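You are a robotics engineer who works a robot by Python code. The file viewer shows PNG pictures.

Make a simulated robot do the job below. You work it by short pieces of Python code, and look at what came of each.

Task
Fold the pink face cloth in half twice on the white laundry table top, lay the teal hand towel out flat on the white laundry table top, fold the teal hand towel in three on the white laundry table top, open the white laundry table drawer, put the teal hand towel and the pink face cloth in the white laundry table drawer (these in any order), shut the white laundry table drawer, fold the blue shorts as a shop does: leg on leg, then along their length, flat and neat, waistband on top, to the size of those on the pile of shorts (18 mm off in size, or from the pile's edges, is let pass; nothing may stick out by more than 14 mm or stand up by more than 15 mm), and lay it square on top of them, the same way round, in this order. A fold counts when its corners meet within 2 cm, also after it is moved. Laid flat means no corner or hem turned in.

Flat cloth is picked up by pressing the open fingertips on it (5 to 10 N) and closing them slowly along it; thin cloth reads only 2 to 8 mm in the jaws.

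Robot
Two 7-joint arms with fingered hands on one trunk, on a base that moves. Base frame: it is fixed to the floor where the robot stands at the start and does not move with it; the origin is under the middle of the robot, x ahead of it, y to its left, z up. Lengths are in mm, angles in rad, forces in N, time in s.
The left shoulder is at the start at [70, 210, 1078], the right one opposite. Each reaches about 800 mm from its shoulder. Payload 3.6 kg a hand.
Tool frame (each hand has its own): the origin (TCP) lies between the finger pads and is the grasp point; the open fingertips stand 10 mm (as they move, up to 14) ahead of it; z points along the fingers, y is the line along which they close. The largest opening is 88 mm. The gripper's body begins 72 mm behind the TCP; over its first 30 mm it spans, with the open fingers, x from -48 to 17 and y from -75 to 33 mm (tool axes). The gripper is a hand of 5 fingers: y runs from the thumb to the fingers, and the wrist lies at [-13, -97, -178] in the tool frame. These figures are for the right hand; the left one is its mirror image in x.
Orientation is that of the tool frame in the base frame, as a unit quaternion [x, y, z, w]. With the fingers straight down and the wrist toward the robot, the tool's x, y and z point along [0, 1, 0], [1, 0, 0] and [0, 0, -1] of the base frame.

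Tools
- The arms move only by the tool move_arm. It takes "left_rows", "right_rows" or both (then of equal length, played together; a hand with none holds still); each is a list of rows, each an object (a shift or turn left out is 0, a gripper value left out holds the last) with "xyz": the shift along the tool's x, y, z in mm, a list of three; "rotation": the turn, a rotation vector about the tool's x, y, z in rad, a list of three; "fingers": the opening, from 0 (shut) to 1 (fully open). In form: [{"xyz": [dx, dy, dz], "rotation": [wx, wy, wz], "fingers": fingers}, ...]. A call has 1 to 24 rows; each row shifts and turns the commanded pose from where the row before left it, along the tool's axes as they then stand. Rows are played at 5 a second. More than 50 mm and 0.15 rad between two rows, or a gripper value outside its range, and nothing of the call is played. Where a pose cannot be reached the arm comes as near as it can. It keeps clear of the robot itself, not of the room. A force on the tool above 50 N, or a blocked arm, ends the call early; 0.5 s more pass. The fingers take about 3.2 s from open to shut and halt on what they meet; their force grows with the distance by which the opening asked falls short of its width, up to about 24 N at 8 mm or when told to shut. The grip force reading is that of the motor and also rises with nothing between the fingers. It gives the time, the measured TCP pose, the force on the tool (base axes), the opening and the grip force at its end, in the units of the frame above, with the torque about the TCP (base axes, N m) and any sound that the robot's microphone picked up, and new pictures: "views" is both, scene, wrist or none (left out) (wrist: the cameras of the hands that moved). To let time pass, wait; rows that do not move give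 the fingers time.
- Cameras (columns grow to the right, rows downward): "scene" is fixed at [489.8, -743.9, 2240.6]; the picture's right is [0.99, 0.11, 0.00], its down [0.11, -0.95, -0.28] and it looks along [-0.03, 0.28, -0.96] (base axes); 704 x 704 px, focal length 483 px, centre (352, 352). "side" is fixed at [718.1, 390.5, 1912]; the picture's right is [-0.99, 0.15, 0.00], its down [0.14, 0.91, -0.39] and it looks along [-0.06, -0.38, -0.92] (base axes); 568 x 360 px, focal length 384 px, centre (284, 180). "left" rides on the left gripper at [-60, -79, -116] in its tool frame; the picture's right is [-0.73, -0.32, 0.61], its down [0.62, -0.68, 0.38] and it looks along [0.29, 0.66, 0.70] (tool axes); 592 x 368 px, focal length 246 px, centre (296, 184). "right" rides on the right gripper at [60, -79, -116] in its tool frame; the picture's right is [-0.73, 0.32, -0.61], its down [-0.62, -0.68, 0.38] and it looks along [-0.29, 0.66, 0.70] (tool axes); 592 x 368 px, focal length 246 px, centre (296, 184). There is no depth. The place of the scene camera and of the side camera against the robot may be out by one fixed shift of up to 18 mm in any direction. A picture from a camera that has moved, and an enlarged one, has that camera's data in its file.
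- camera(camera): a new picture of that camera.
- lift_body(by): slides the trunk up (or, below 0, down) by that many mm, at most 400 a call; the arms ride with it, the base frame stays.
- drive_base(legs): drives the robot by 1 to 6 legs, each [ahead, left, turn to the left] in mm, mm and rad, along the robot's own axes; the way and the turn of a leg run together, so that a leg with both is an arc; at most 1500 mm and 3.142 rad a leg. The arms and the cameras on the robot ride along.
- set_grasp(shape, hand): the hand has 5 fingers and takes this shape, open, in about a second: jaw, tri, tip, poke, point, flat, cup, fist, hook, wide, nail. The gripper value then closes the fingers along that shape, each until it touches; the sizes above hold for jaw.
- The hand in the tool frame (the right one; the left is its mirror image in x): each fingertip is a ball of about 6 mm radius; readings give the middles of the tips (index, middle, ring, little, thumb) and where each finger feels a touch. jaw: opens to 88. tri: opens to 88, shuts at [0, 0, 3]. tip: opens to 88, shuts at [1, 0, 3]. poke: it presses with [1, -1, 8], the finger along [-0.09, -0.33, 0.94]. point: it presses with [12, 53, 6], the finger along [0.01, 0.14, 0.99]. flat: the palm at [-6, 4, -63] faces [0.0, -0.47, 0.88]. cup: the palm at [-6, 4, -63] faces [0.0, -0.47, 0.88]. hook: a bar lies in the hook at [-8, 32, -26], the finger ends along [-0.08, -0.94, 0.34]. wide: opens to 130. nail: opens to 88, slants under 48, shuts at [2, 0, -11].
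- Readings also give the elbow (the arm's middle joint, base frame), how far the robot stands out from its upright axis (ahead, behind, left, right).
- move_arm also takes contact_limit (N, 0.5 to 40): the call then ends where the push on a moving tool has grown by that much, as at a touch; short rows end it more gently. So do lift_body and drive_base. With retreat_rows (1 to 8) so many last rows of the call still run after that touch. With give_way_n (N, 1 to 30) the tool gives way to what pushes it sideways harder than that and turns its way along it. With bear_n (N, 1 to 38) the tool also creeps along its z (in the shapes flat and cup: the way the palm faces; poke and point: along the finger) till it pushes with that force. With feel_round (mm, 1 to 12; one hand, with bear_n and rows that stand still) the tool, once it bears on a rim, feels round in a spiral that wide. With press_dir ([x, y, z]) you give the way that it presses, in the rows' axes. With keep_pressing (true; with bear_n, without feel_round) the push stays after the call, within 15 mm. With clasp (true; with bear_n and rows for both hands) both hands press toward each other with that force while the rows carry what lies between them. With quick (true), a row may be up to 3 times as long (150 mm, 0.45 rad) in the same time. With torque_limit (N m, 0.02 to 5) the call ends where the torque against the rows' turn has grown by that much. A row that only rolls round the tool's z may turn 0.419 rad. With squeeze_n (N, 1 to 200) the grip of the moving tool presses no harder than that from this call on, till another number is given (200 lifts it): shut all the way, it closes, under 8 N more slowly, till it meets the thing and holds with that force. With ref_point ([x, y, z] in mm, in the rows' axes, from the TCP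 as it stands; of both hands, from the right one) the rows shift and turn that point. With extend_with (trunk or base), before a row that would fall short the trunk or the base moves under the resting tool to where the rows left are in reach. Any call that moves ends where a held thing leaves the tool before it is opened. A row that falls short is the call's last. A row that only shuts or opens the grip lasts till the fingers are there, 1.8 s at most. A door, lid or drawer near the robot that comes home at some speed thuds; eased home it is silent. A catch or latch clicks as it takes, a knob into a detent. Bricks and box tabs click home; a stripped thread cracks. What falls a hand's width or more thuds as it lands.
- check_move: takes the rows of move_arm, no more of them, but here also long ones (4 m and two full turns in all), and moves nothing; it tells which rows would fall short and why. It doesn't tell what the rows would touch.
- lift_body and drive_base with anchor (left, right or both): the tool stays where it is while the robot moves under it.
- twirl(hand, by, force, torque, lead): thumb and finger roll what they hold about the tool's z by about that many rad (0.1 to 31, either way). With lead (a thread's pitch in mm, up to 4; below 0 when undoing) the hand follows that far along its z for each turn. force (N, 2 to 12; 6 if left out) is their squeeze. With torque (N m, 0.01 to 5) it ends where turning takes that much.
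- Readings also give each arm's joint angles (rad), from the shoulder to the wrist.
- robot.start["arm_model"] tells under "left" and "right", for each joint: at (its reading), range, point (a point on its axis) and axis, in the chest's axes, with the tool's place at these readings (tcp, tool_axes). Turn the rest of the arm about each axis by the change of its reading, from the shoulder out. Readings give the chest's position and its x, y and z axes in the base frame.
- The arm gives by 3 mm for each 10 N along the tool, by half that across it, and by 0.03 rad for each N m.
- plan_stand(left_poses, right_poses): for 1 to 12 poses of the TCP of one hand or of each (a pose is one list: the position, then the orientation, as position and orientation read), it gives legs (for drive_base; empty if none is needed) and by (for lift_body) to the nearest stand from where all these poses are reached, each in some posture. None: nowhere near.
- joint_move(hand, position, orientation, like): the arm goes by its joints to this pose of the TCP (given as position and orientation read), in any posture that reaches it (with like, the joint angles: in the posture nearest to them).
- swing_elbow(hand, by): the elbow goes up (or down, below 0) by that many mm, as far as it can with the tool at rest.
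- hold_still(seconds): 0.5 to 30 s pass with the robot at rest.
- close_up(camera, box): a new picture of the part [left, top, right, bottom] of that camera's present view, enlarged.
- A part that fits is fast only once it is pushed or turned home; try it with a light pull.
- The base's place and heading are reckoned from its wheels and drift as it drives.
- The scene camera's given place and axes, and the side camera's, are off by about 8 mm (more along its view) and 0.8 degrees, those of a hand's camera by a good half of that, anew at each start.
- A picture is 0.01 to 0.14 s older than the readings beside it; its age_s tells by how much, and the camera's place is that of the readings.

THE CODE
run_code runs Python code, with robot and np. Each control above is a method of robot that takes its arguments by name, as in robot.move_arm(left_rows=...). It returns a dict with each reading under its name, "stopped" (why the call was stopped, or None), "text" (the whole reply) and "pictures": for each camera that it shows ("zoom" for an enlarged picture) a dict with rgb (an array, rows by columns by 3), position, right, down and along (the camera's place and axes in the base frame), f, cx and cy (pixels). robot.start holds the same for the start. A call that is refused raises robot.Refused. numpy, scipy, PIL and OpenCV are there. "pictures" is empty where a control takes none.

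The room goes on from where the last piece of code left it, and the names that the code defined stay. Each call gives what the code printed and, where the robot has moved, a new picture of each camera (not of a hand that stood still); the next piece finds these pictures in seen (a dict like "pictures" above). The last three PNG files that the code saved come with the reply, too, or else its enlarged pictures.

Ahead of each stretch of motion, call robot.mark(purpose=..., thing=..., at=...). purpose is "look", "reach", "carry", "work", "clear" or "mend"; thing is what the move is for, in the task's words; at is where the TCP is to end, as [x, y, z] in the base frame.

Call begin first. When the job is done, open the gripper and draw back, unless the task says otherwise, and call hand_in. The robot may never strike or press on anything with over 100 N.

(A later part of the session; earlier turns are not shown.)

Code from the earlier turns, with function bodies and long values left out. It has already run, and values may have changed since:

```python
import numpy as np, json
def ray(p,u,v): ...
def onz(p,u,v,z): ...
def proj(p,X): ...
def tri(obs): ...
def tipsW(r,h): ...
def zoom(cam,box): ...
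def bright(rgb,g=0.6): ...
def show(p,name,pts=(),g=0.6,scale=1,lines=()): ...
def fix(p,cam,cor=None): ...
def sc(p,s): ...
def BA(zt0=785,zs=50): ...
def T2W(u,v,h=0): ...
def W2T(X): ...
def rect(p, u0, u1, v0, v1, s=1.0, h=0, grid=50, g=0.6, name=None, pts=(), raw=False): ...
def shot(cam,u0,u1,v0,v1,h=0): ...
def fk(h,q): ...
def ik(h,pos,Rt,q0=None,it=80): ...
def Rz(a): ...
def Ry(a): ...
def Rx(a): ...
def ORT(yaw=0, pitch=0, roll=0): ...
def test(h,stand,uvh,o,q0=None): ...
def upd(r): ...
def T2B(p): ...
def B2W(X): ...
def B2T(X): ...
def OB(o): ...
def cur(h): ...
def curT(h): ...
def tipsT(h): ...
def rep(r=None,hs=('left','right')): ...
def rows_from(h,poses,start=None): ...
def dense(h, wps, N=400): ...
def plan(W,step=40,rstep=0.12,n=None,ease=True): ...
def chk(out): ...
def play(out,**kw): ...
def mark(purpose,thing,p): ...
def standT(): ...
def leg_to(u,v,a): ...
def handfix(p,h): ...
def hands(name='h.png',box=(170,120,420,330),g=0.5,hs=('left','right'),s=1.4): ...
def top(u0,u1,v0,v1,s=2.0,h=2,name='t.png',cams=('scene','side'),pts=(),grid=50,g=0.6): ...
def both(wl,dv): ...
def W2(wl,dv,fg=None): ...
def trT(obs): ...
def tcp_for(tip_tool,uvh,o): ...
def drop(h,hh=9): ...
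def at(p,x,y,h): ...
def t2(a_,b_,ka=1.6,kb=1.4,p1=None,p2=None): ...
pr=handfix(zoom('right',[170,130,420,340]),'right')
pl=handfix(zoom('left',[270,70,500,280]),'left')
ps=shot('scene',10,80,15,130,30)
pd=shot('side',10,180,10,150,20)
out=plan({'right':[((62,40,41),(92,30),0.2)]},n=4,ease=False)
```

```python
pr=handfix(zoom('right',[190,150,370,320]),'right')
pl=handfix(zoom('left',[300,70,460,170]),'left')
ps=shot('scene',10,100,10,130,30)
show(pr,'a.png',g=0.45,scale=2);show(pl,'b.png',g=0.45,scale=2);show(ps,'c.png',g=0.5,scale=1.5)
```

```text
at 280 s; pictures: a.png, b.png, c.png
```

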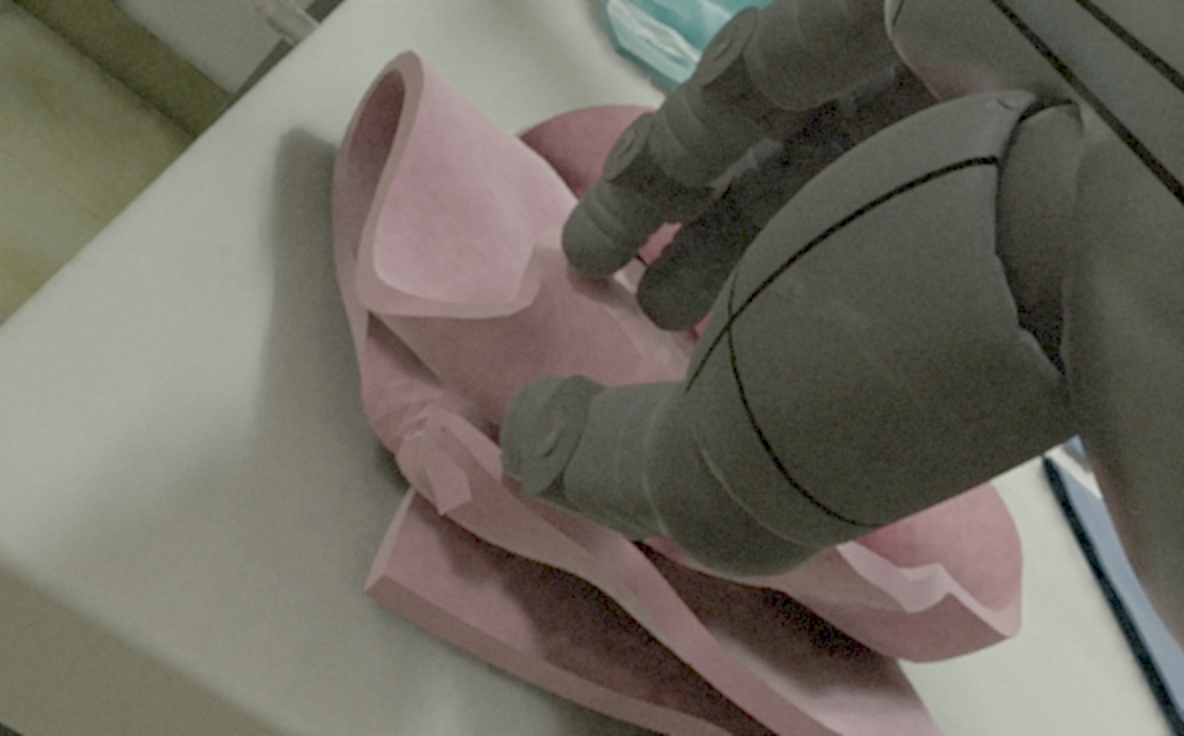

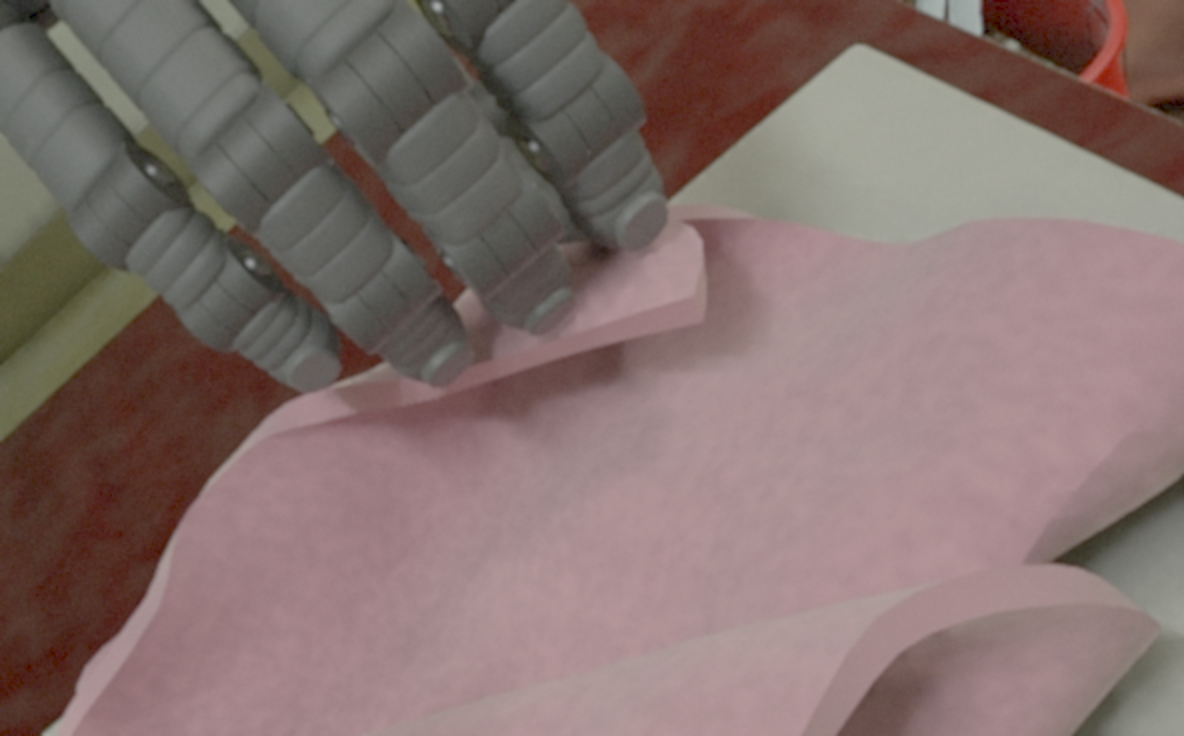

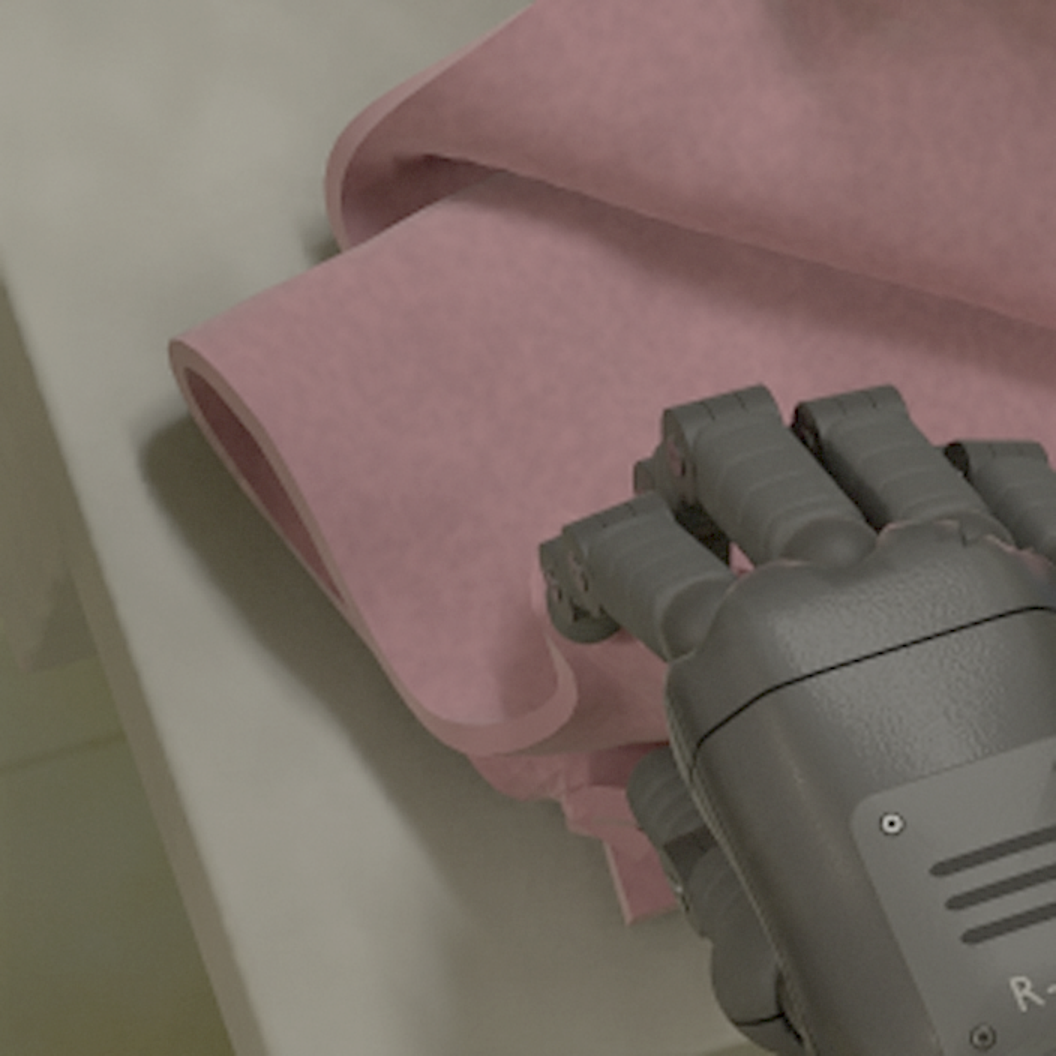

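```python
print('TL',trT([(pr,540/2,254/2),(ps,535/1.5,578/1.5),(pl,702/2,308/2)]))
print('k1',trT([(pr,522/2,305/2),(ps,570/1.5,700/1.5),(pl,695/2,235/2)]))
print('k2',trT([(pr,368/2,292/2),(ps,450/1.5,735/1.5),(pl,975/2,222/2)]))
print('fold',trT([(pr,408/2,60/2),(ps,178/1.5,348/1.5)]))
print('BR',trT([(pr,368/2,592/2),(ps,628/1.5,922/1.5)]))
print('apexC',trT([(pr,425/2,420/2),(ps,570/1.5,800/1.5)]))
print('ridge',trT([(pl,1158/2,625/2),(ps,340/1.5,240/1.5)]))
```

```text
TL (array([54.9, 65.3, 29.9]), [1.8, 2.2, 3.4])
k1 (array([51.7, 48.6, 29.1]), [2.0, 1.9, 1.8])
k2 (array([33.1, 56.8, 10.5]), [3.8, 7.7, 10.1])
fold (array([ 18.9, 113.3,  22.4]), [1.6, 1.6])
BR (array([56.5, 20.7,  0.6]), [0.3, 0.3])
apexC (array([50.5, 36.4, 15. ]), [0.0, 0.0])
ridge (array([ 49. , 127.4,   4.7]), [0.4, 0.4])
at 280 s; pictures: none, as the robot has not moved
```

```python
mark('mend','pink face cloth',(58,95,60))
out=plan({'right':[((61,36,62),(92,28),0.2),((60,-25,90),(90,25),0.2),((60,-50,95),(90,25),0.2)],
          'left':[((150,172,100),(-90,9),0.25),((90,130,85),(-85,4),0.16),((56,94,55),(-80,0),0.15)]},step=22)
c_=chk(out)
r=play(out)
rep()
pr=handfix(zoom('right',[130,100,420,300]),'right')
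pl=handfix(zoom('left',[200,110,480,330]),'left')
show(pr,'a.png',g=0.45,scale=2);show(pl,'b.png',g=0.45,scale=2)
top(0,230,-30,230,3.2,10,'t.png')
```

```text
10 rows: every row is in reach
left fingertips at the last pose, as now bent (base frame): [[691.0, -223.0, 832.0], [703.0, -215.0, 832.0], [715.0, -208.0, 835.0], [727.0, -202.0, 845.0], [674.0, -187.0, 832.0]]
right fingertips at the last pose, as now bent (base frame): [[734.0, -324.0, 878.0], [748.0, -317.0, 879.0], [761.0, -313.0, 882.0], [773.0, -310.0, 892.0], [750.0, -347.0, 867.0]]
left T [56.4 93.3 55. ] o [-79.7  -0.1   0. ] F [0.3, 1.7, 0.8] w 14.1 g 0.0 q [ 1.82  0.22 -2.11  1.55 -1.06  0.48  2.8 ]
right T [ 61.1 -50.5  95.4] o [90.3 25.1 -0. ] F [-0.3, 0.6, -0.3] w 16.5 g 0.1 q [ 1.13  1.03 -1.18  1.42 -0.72  1.27  1.7 ]
t 283.3 chest z 1078.5
at 283 s; pictures: scene, right, left, side, a.png, b.png, t.png
```

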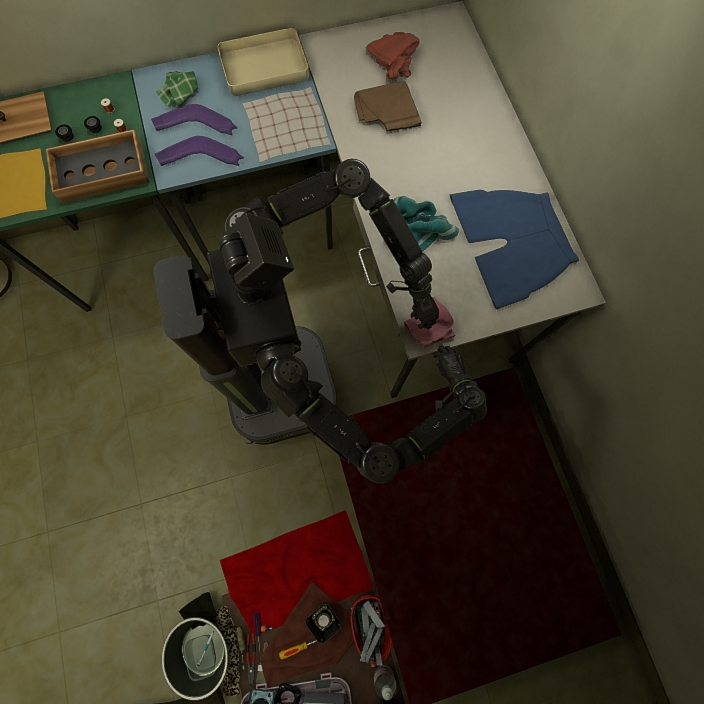

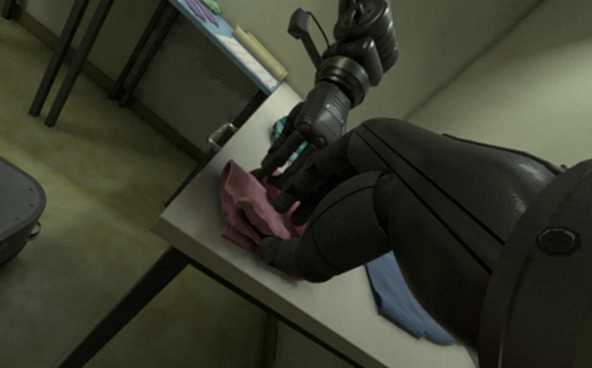

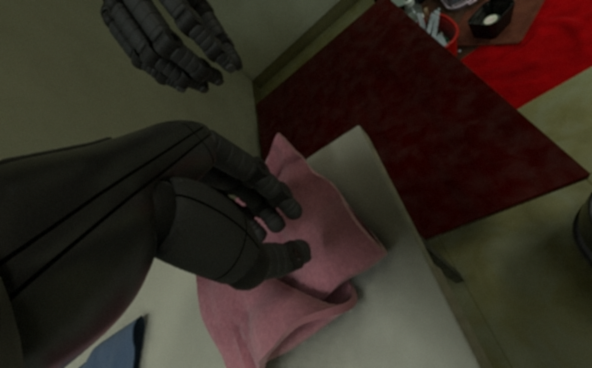

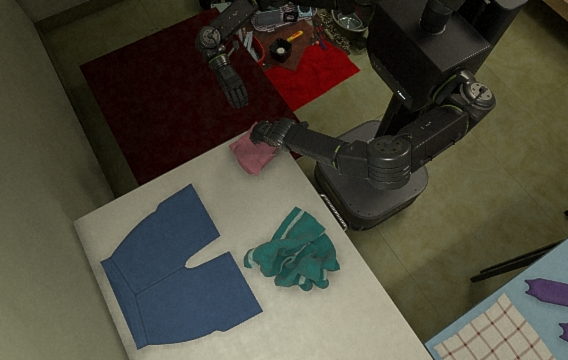

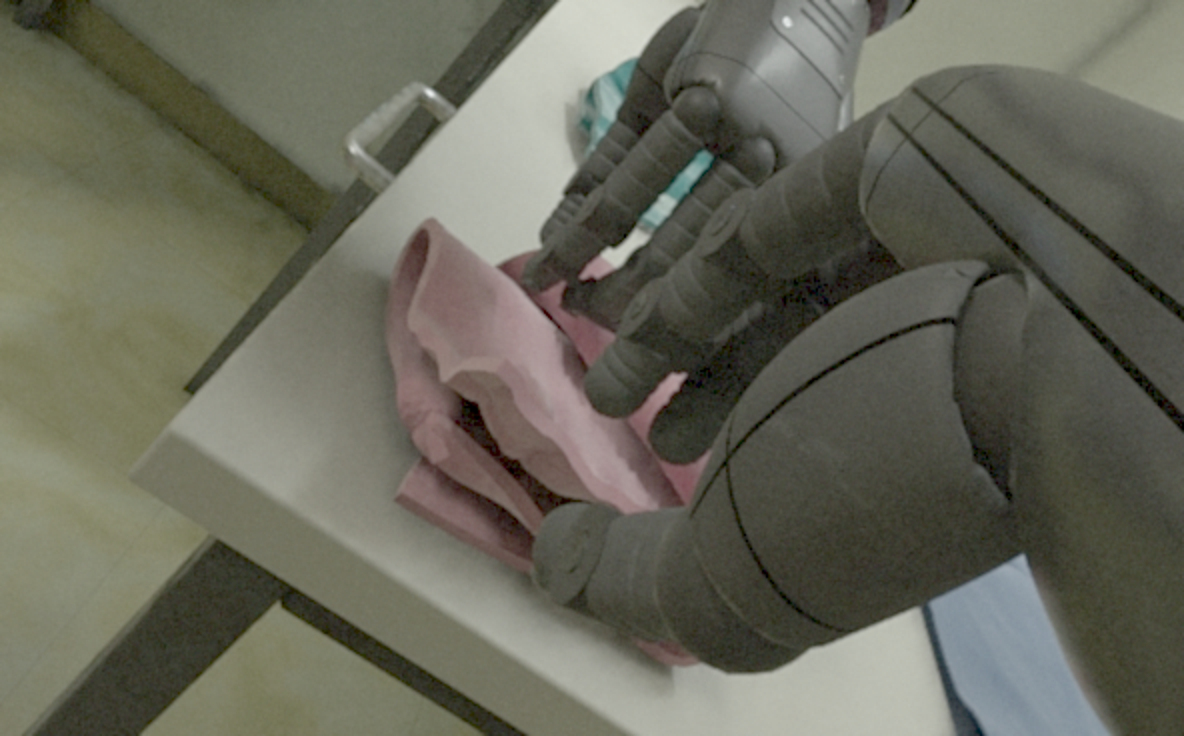

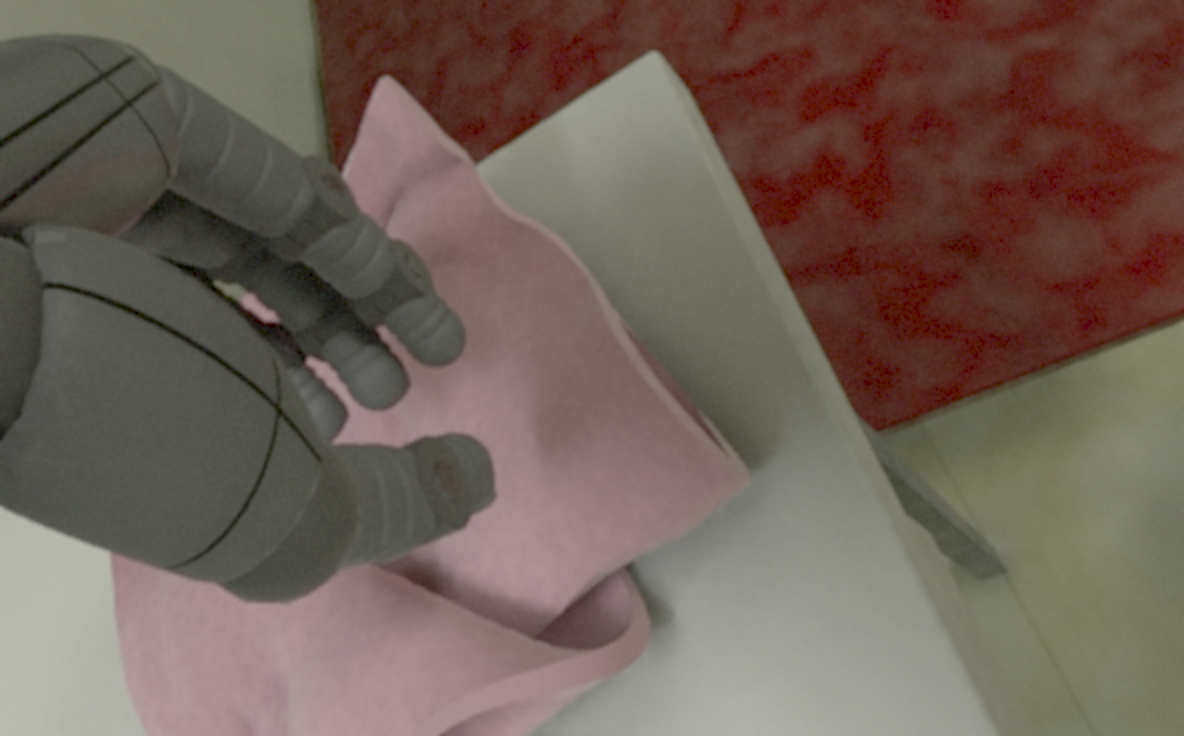

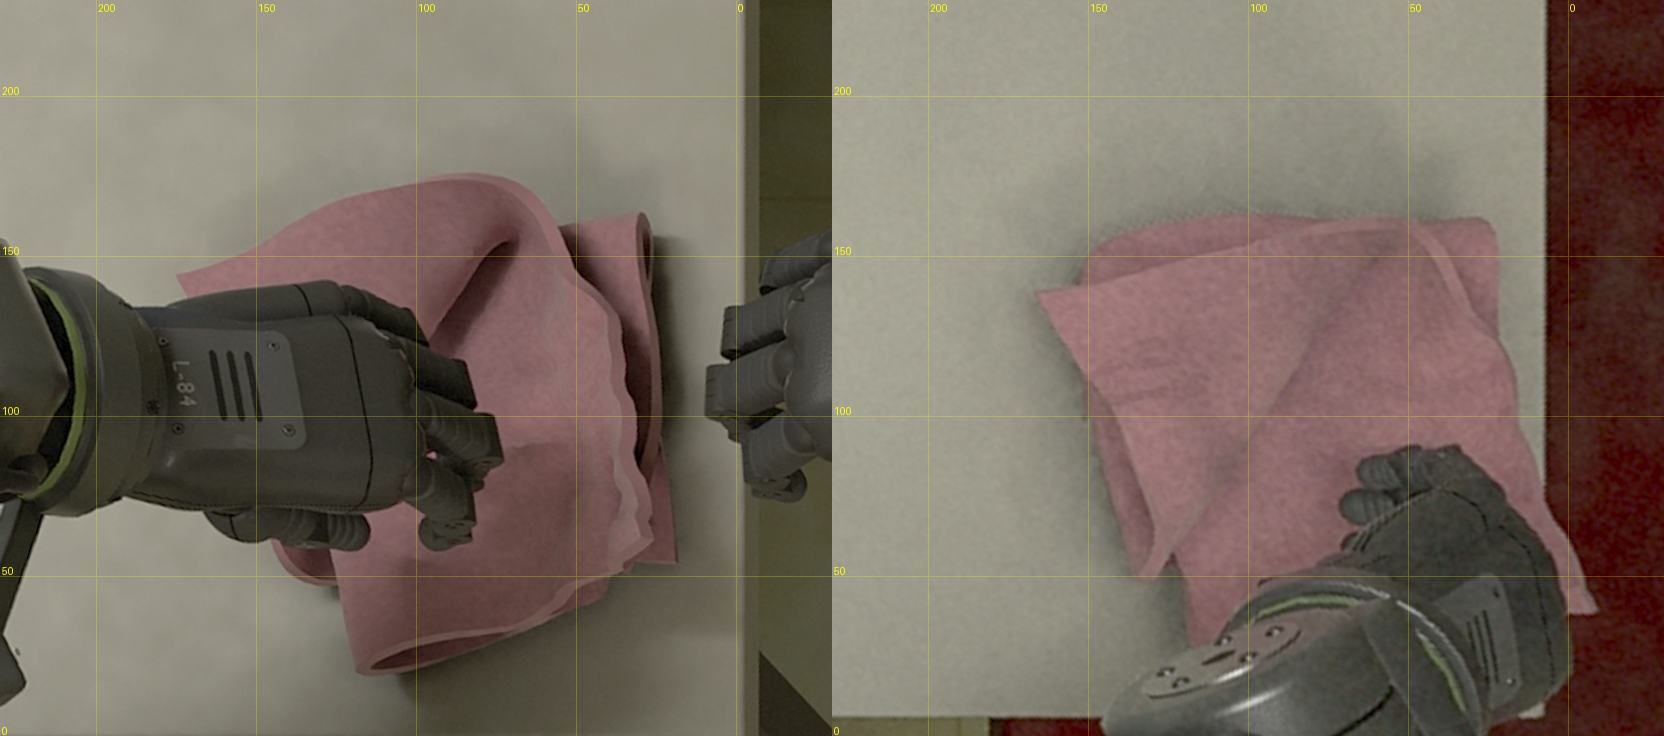

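```python
ps=shot('scene',20,180,0,180,25)
pd=shot('side',20,180,-10,180,25)
show(ps,'a.png',g=0.5,scale=1.5);show(pd,'b.png',g=0.5,scale=2)
def rt(cam_pic,u,v,h): return proj(cam_pic,T2W(u,v,h))
xs=rt(ps,62,26,10); xd=rt(pd,39,-9,10)
print('TL',trT([(pl,387/2,77/2),(pr,495/2,366/2),(ps,*xs),(pd,*xd)]))
xs=rt(ps,144,175,10); xd=rt(pd,139,166,10)
print('BL',trT([(ps,*xs),(pd,*xd)]))
xs=rt(ps,54,18.5,10)
print('BR',trT([(ps,*xs),(pr,397/2,497/2)]))
```

```text
TL (array([50.1, 15.7, 54.7]), [1.0, 1.1, 0.7, 0.7])
BL (array([140.6, 170.9,  21.5]), [0.3, 0.3])
BR (array([56.3, 20.6,  1.3]), [0.2, 0.2])
at 283 s; pictures: a.png, b.png
```

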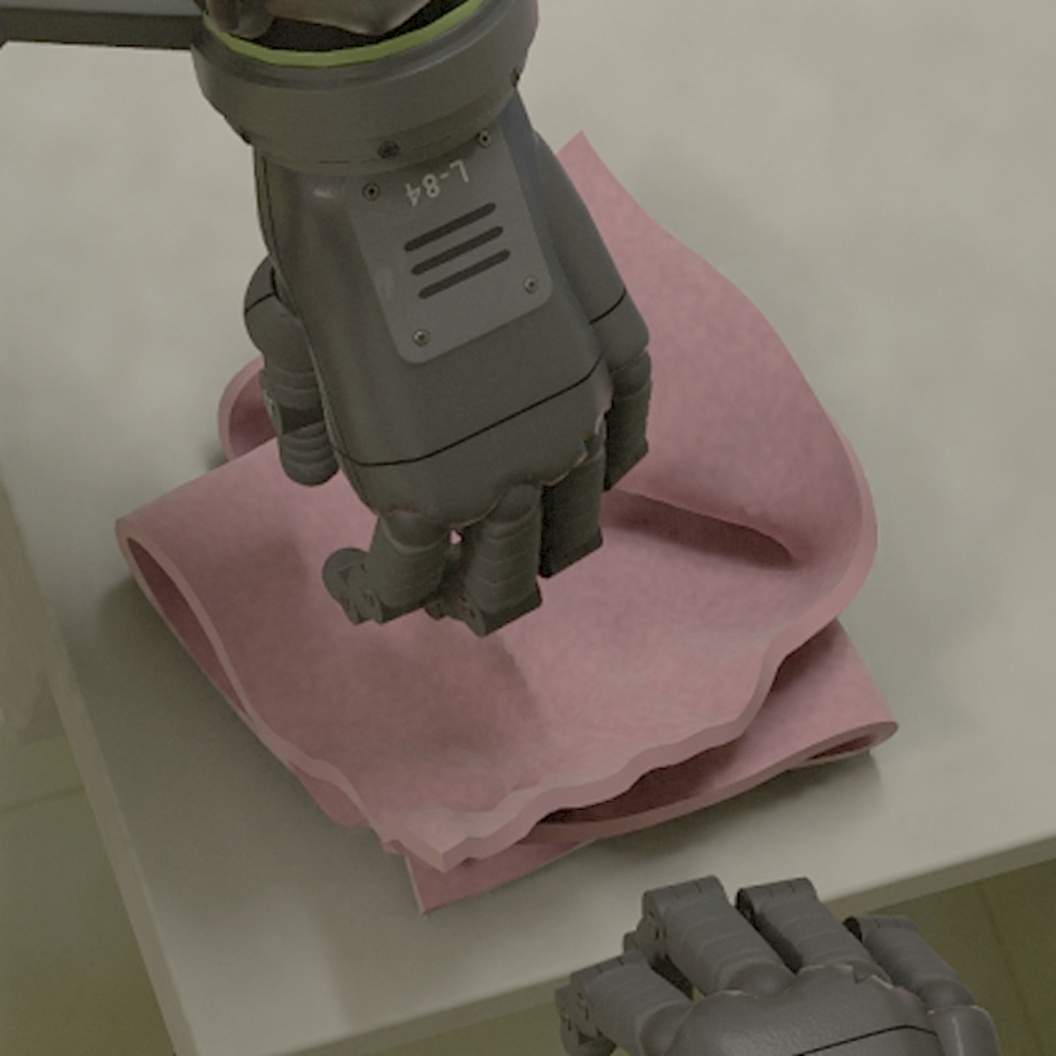

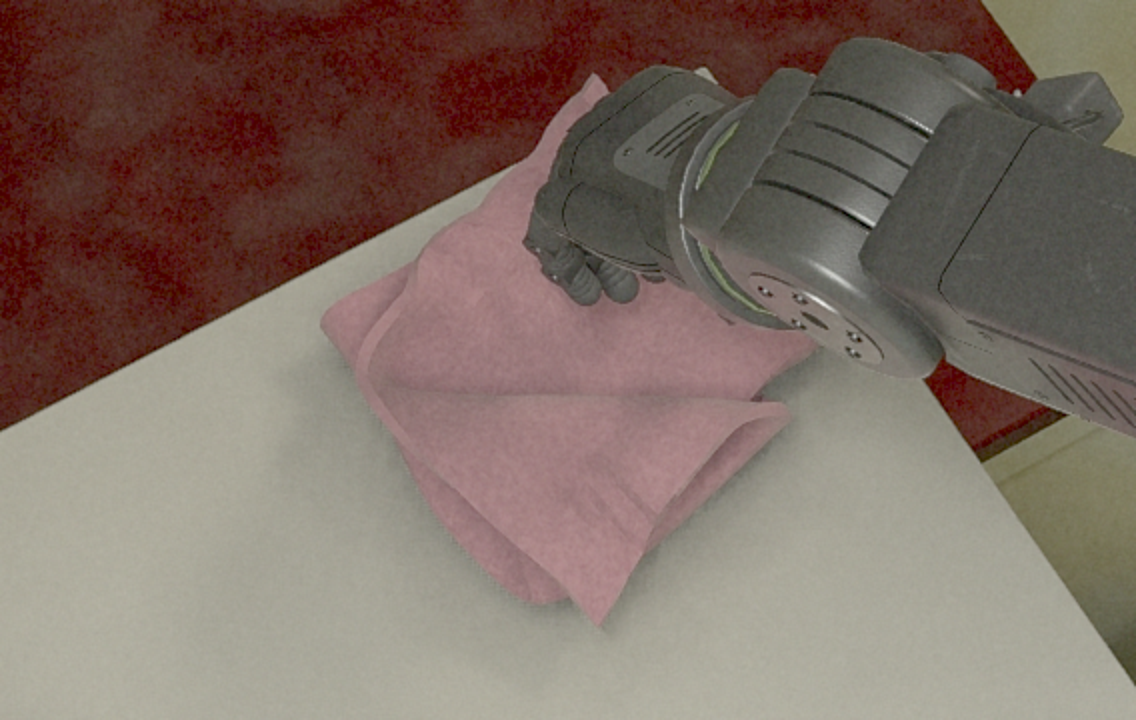

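```python
mark('mend','pink face cloth',(63,33,39))
out=plan({'right':[((62,-2,76),(92,33),0.19),((63,20,56),(93,35),0.19),((63,33,39),(93,35),0.19)],
          'left':[((52,94,54),(-82,10),0.1),((47,94,52),(-85,20),0.03),((44,92,50),(-88,25),0.0)]},step=12)
c_=chk(out)
r=play(out)
rep(); print(tipsT('right'))
pr=handfix(zoom('right',[170,130,400,320]),'right')
pl=handfix(zoom('left',[200,60,480,300]),'left')
show(pr,'a.png',g=0.45,scale=1.6);show(pl,'b.png',g=0.45,scale=1.6)
```

```text
12 rows: every row is in reach
left fingertips at the last pose, as now bent (base frame): [[675.0, -224.0, 832.0], [688.0, -218.0, 833.0], [700.0, -211.0, 836.0], [710.0, -204.0, 845.0], [669.0, -200.0, 823.0]]
right fingertips at the last pose, as now bent (base frame): [[704.0, -247.0, 824.0], [717.0, -240.0, 825.0], [729.0, -236.0, 828.0], [743.0, -234.0, 837.0], [719.0, -267.0, 809.0]]
left T [44.4 92.9 50.3] o [-87.9  25.   -0.2] F [1.1, 0.8, 0.8] w 0.0 g 3.4 q [ 1.36  0.49 -1.69  1.61 -0.93  0.45  2.18]
right T [62.9 32.8 38.6] o [92.9 34.9  0.2] F [0.4, 0.0, -0.4] w 16.5 g 0.0 q [ 0.97  0.85 -1.17  1.35 -0.65  1.16  1.55]
t 286.3 chest z 1078.5
[[56.777 46.516 42.794]
 [71.244 45.677 44.331]
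 [84.639 46.237 46.761]
 [98.136 43.286 56.497]
 [63.355 21.271 28.371]]
at 287 s; pictures: scene, right, left, side, a.png, b.png
```

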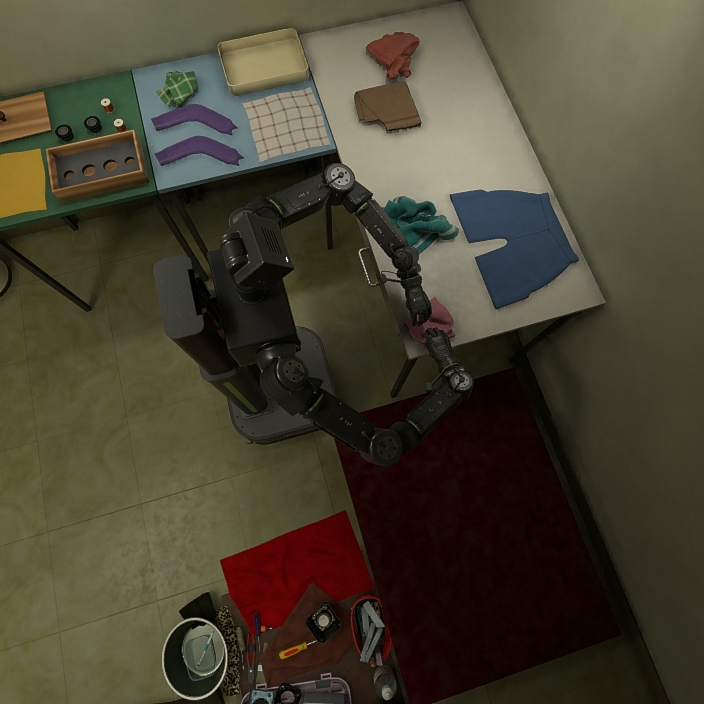

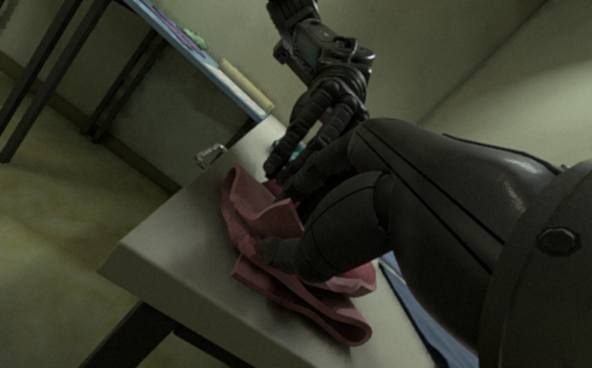

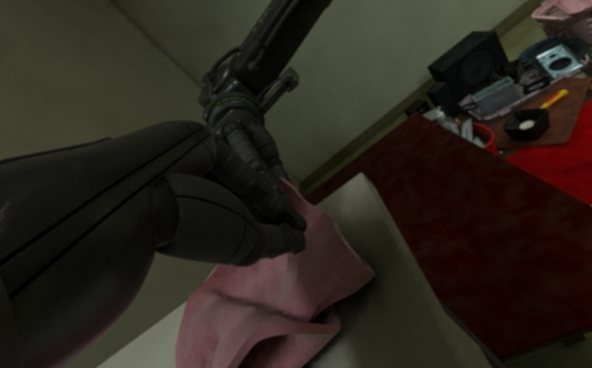

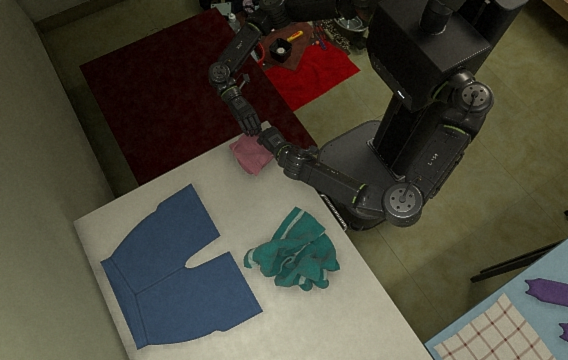

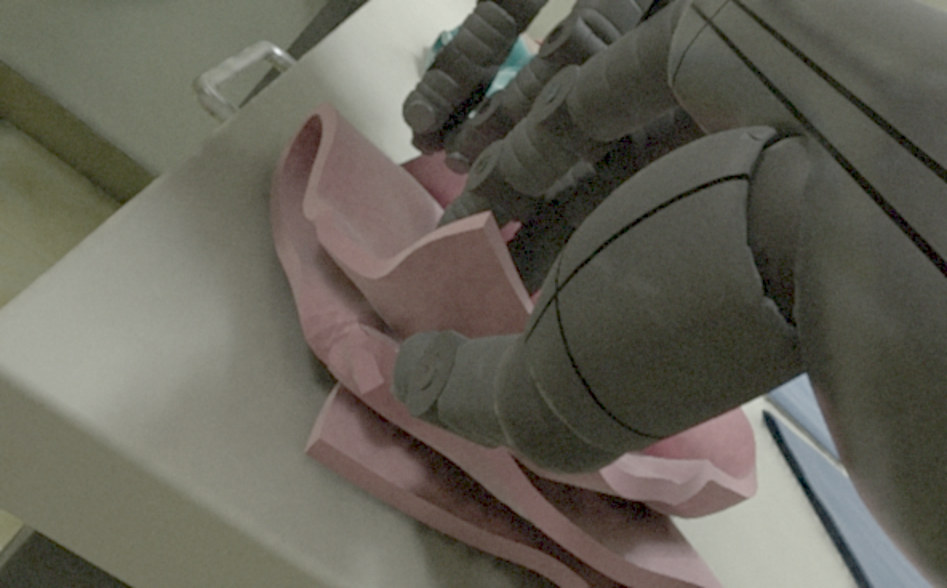

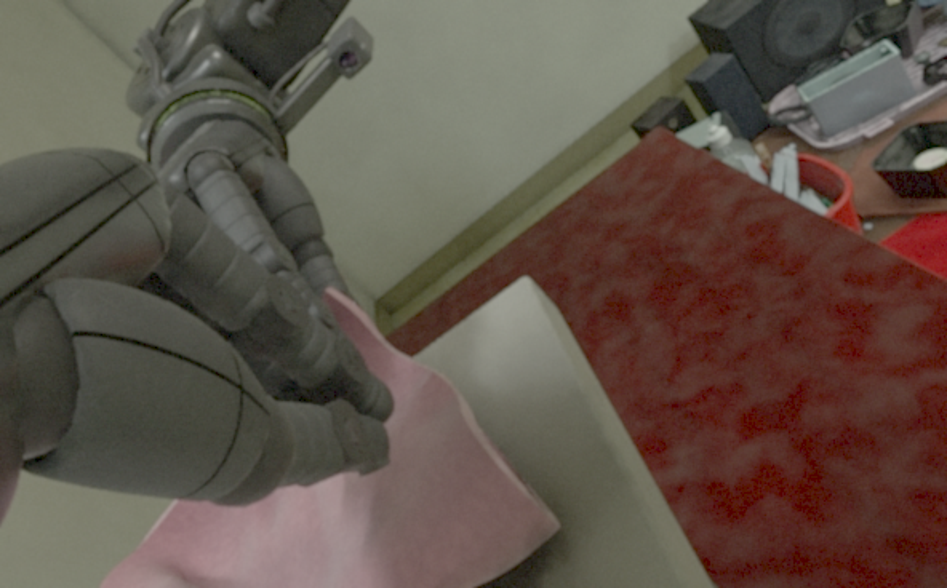

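```python
r=upd(robot.move_arm(right_rows=[{'fingers':f_} for f_ in (0.13,0.07,0,0,0,0)],squeeze_n=4))
rep(hs=('right',))
pr=handfix(zoom('right',[170,130,400,320]),'right'); show(pr,'a.png',g=0.45,scale=1.6)
ps=shot('scene',20,110,0,130,30); show(ps,'b.png',g=0.5,scale=1.3)
```

```text
right T [62.8 32.8 38.7] o [93.  34.9  0.1] F [0.2, -0.1, -0.4] w 9.3 g 3.3 q [ 0.98  0.85 -1.17  1.35 -0.65  1.16  1.55]
t 290.5 chest z 1078.5
at 291 s; pictures: scene, right, side, a.png, b.png
```

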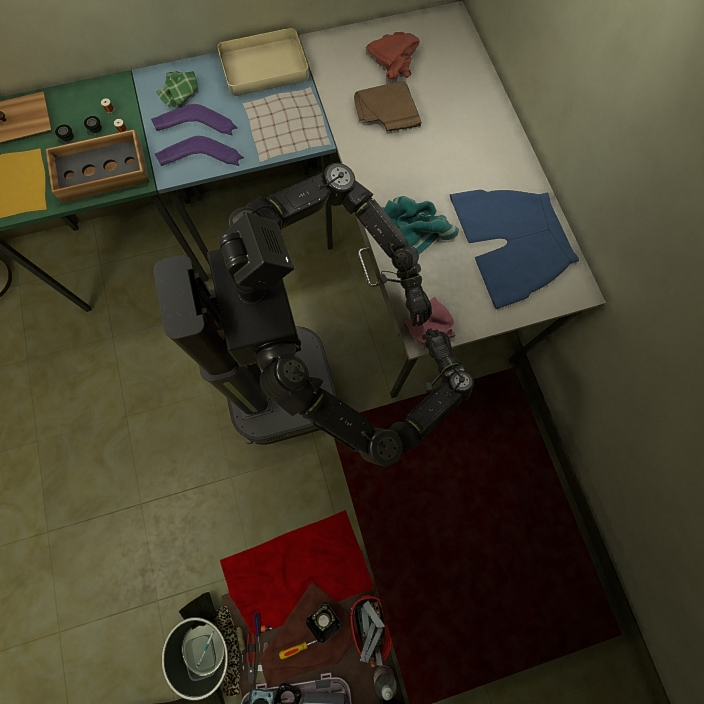

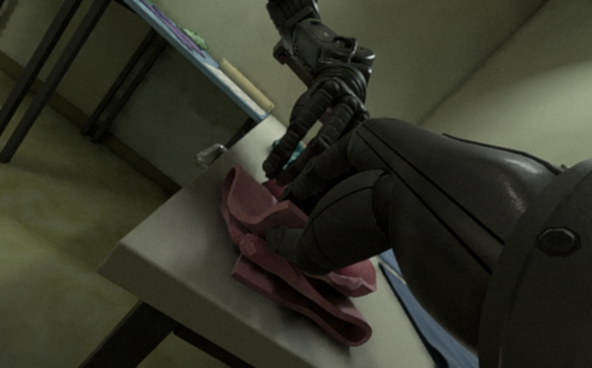

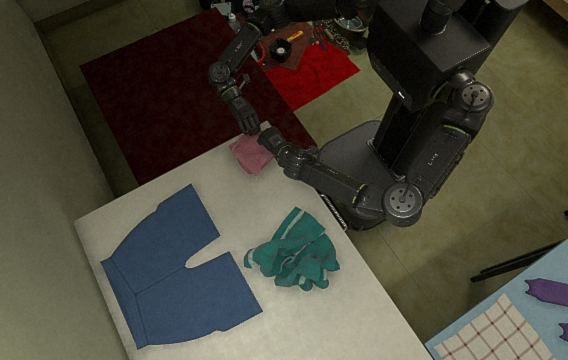

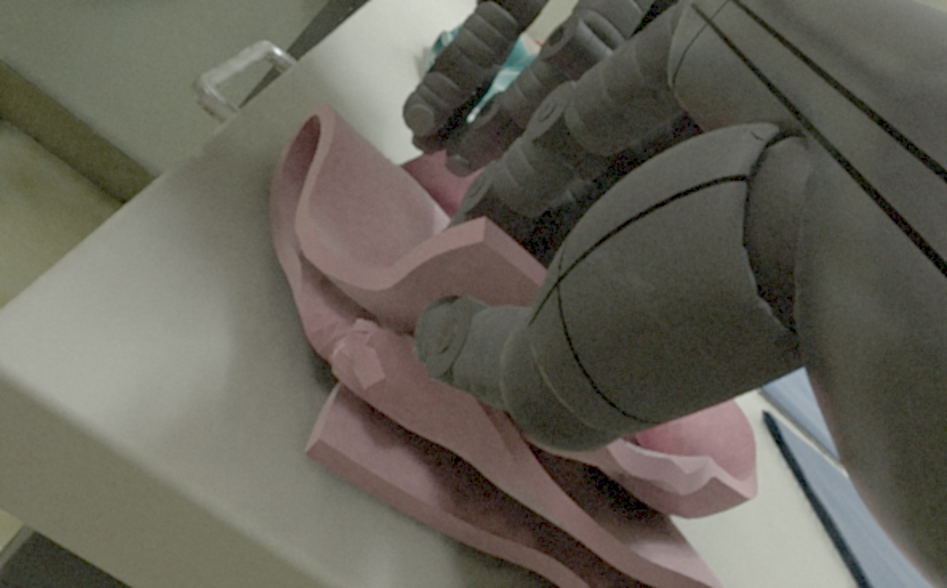

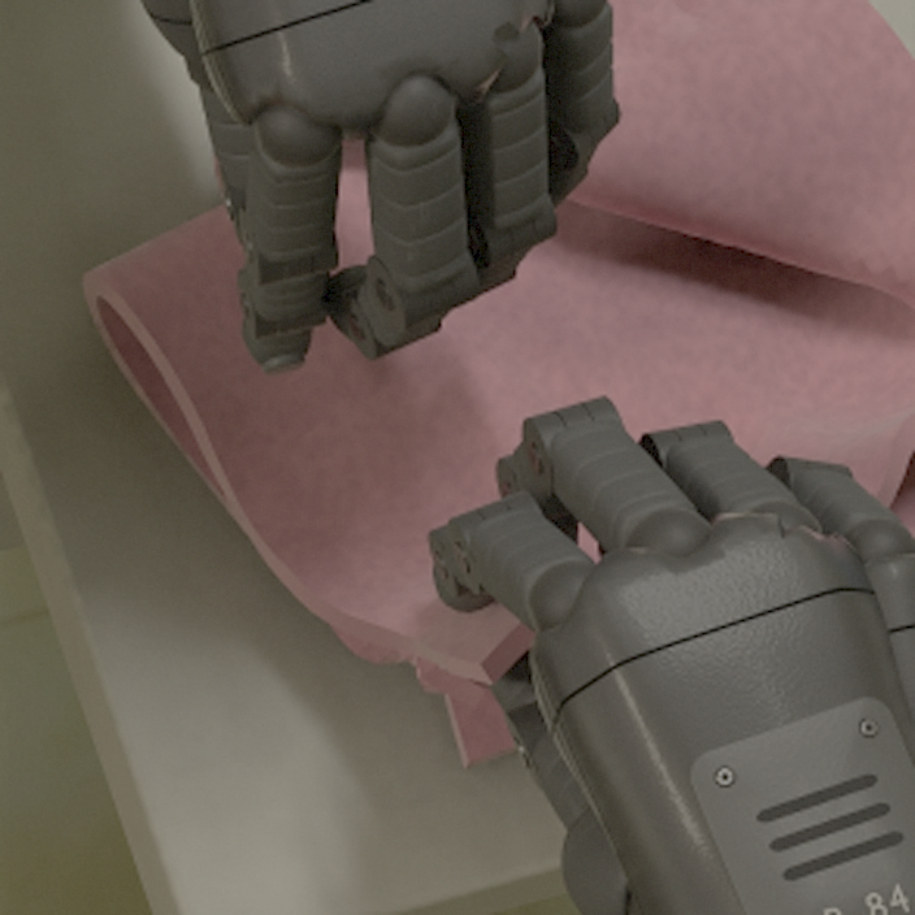

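```python
mark('mend','pink face cloth',(65,44,24))
out=plan({'right':[((65,44,39),(93,35),0),((65,44,27),(93,35),0)],'left':[((45,88,46),(-90,25),0),((45,83,36),(-90,25),0)]},step=6)
c_=chk(out)
r=play(out)
r=upd(robot.move_arm(right_rows=[{}]*7,bear_n=5,press_dir=[0,-np.sin(np.radians(35)),np.cos(np.radians(35))]))
rep(); print(tipsT('right'),tipsT('left'))
pr=handfix(zoom('right',[170,130,400,320]),'right'); show(pr,'a.png',g=0.45,scale=1.6)
ps=shot('scene',10,110,0,140,30); show(ps,'b.png',g=0.5,scale=1.3)
```

```text
6 rows: every row is in reach
left fingertips at the last pose, as now bent (base frame): [[675.0, -225.0, 814.0], [689.0, -218.0, 813.0], [700.0, -212.0, 817.0], [711.0, -204.0, 827.0], [678.0, -216.0, 812.0]]
right fingertips at the last pose, as now bent (base frame): [[705.0, -240.0, 809.0], [716.0, -233.0, 811.0], [731.0, -232.0, 810.0], [744.0, -230.0, 819.0], [714.0, -251.0, 802.0]]
left T [44.7 82.4 36.3] o [-90.2  25.    0.1] F [0.1, 0.6, 1.5] w 0.0 g 3.5 q [ 1.31  0.44 -1.66  1.54 -0.91  0.49  2.1 ]
right T [65.4 44.7 23.6] o [93.  34.8  0.2] F [-0.6, 0.7, 3.9] w 9.3 g 3.5 q [ 0.96  0.81 -1.18  1.32 -0.66  1.15  1.53]
t 294.9 chest z 1078.5
[[ 60.733  53.526  25.863]
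 [ 73.769  55.126  26.818]
 [ 88.268  49.898  25.78 ]
 [102.101  46.422  35.846]
 [ 65.914  40.686  18.944]] [[39.451 77.863 34.111]
 [54.955 78.814 33.666]
 [67.854 80.32  37.707]
 [80.749 82.84  47.234]
 [45.775 84.497 31.348]]
at 295 s; pictures: scene, right, left, side, a.png, b.png
```

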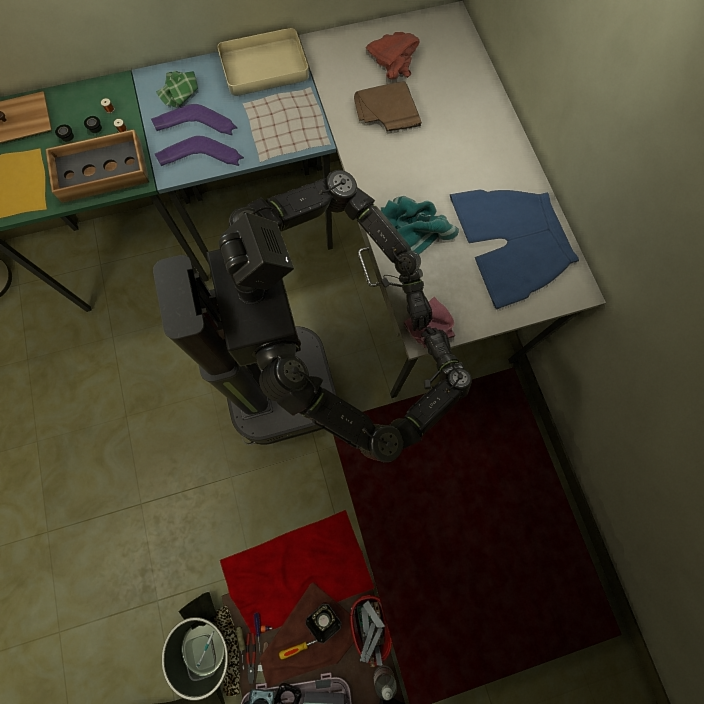

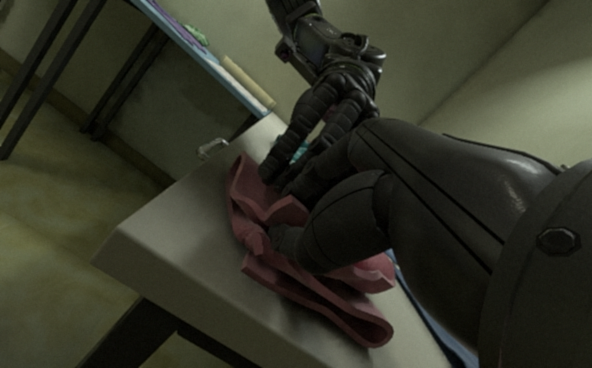

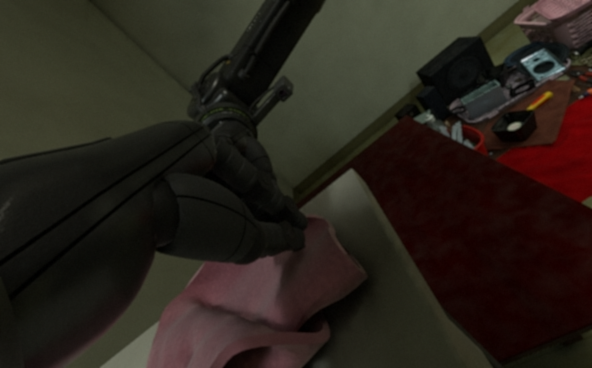

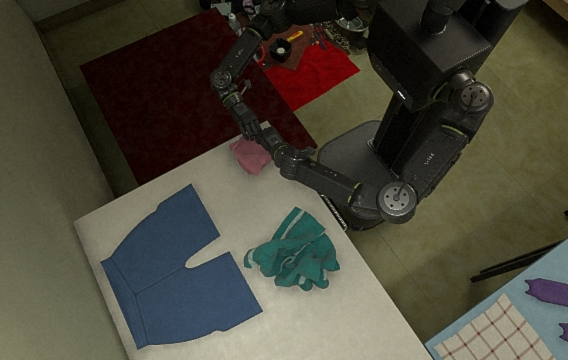

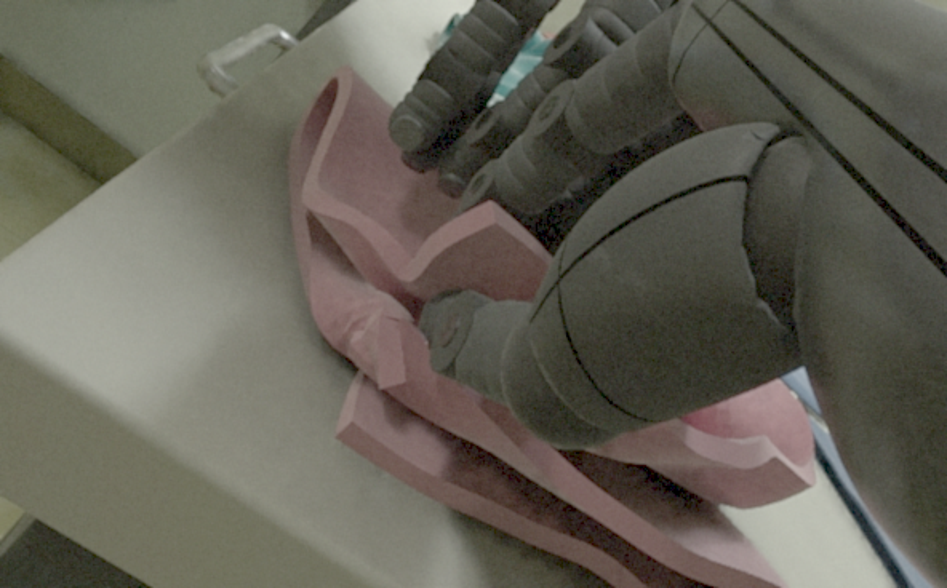

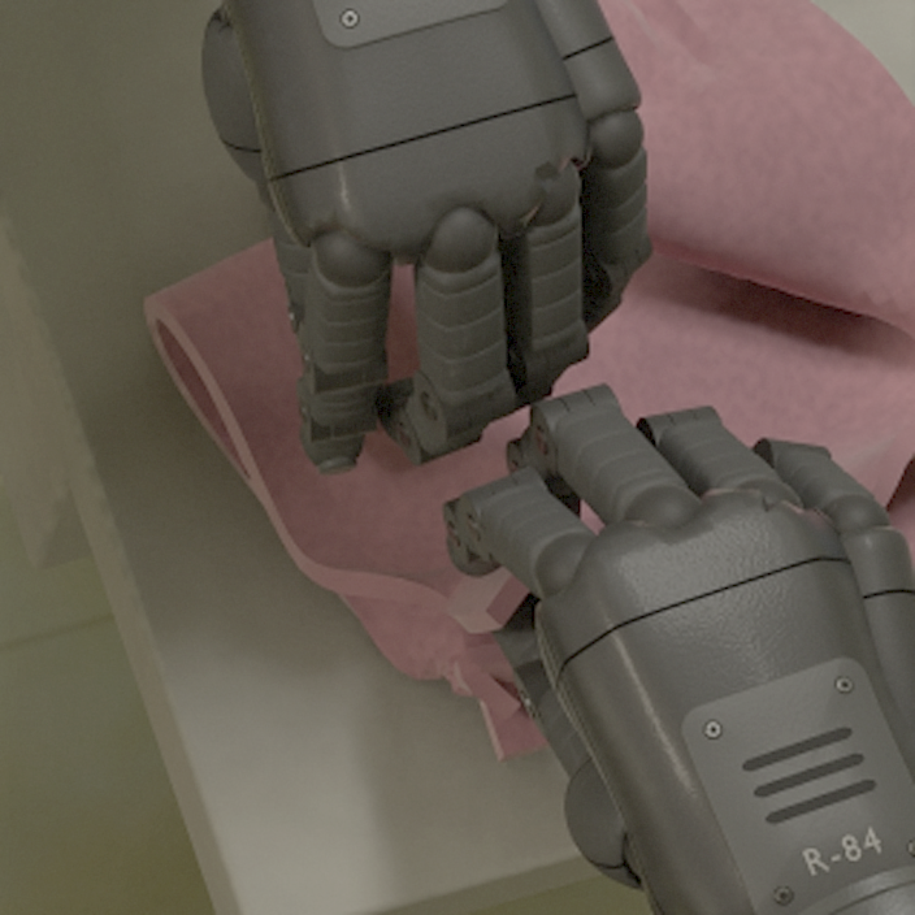

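```python
mark('mend','pink face cloth',(42,104,22))
out=plan({'left':[((45,82,22),(-90,25),0),((43,92,20.5),(-90,25),0),((41,104,21),(-90,25),0)]},step=5)
r=play(out)
rep(); print(tipsT('left'))
pr=handfix(zoom('right',[170,130,400,320]),'right'); show(pr,'a.png',g=0.45,scale=1.6)
ps=shot('scene',10,110,0,140,30); show(ps,'b.png',g=0.5,scale=1.3)
```

```text
left T [ 40.9 103.9  20.7] o [-90.2  25.    0.1] F [0.3, 0.4, 1.9] w 0.0 g 8.4 q [ 1.27  0.5  -1.64  1.56 -0.9   0.51  2.04]
right T [65.3 44.4 23.4] o [93.  34.9  0.1] F [-0.4, 0.4, 3.8] w 9.3 g 4.2 q [ 0.96  0.81 -1.18  1.32 -0.66  1.15  1.52]
t 298.1 chest z 1078.5
[[ 34.087  98.645  18.309]
 [ 49.79   99.794  18.765]
 [ 63.904 104.44   19.136]
 [ 77.001 108.27   29.817]
 [ 42.306 104.934  18.135]]
at 298 s; pictures: scene, left, side, a.png, b.png
```

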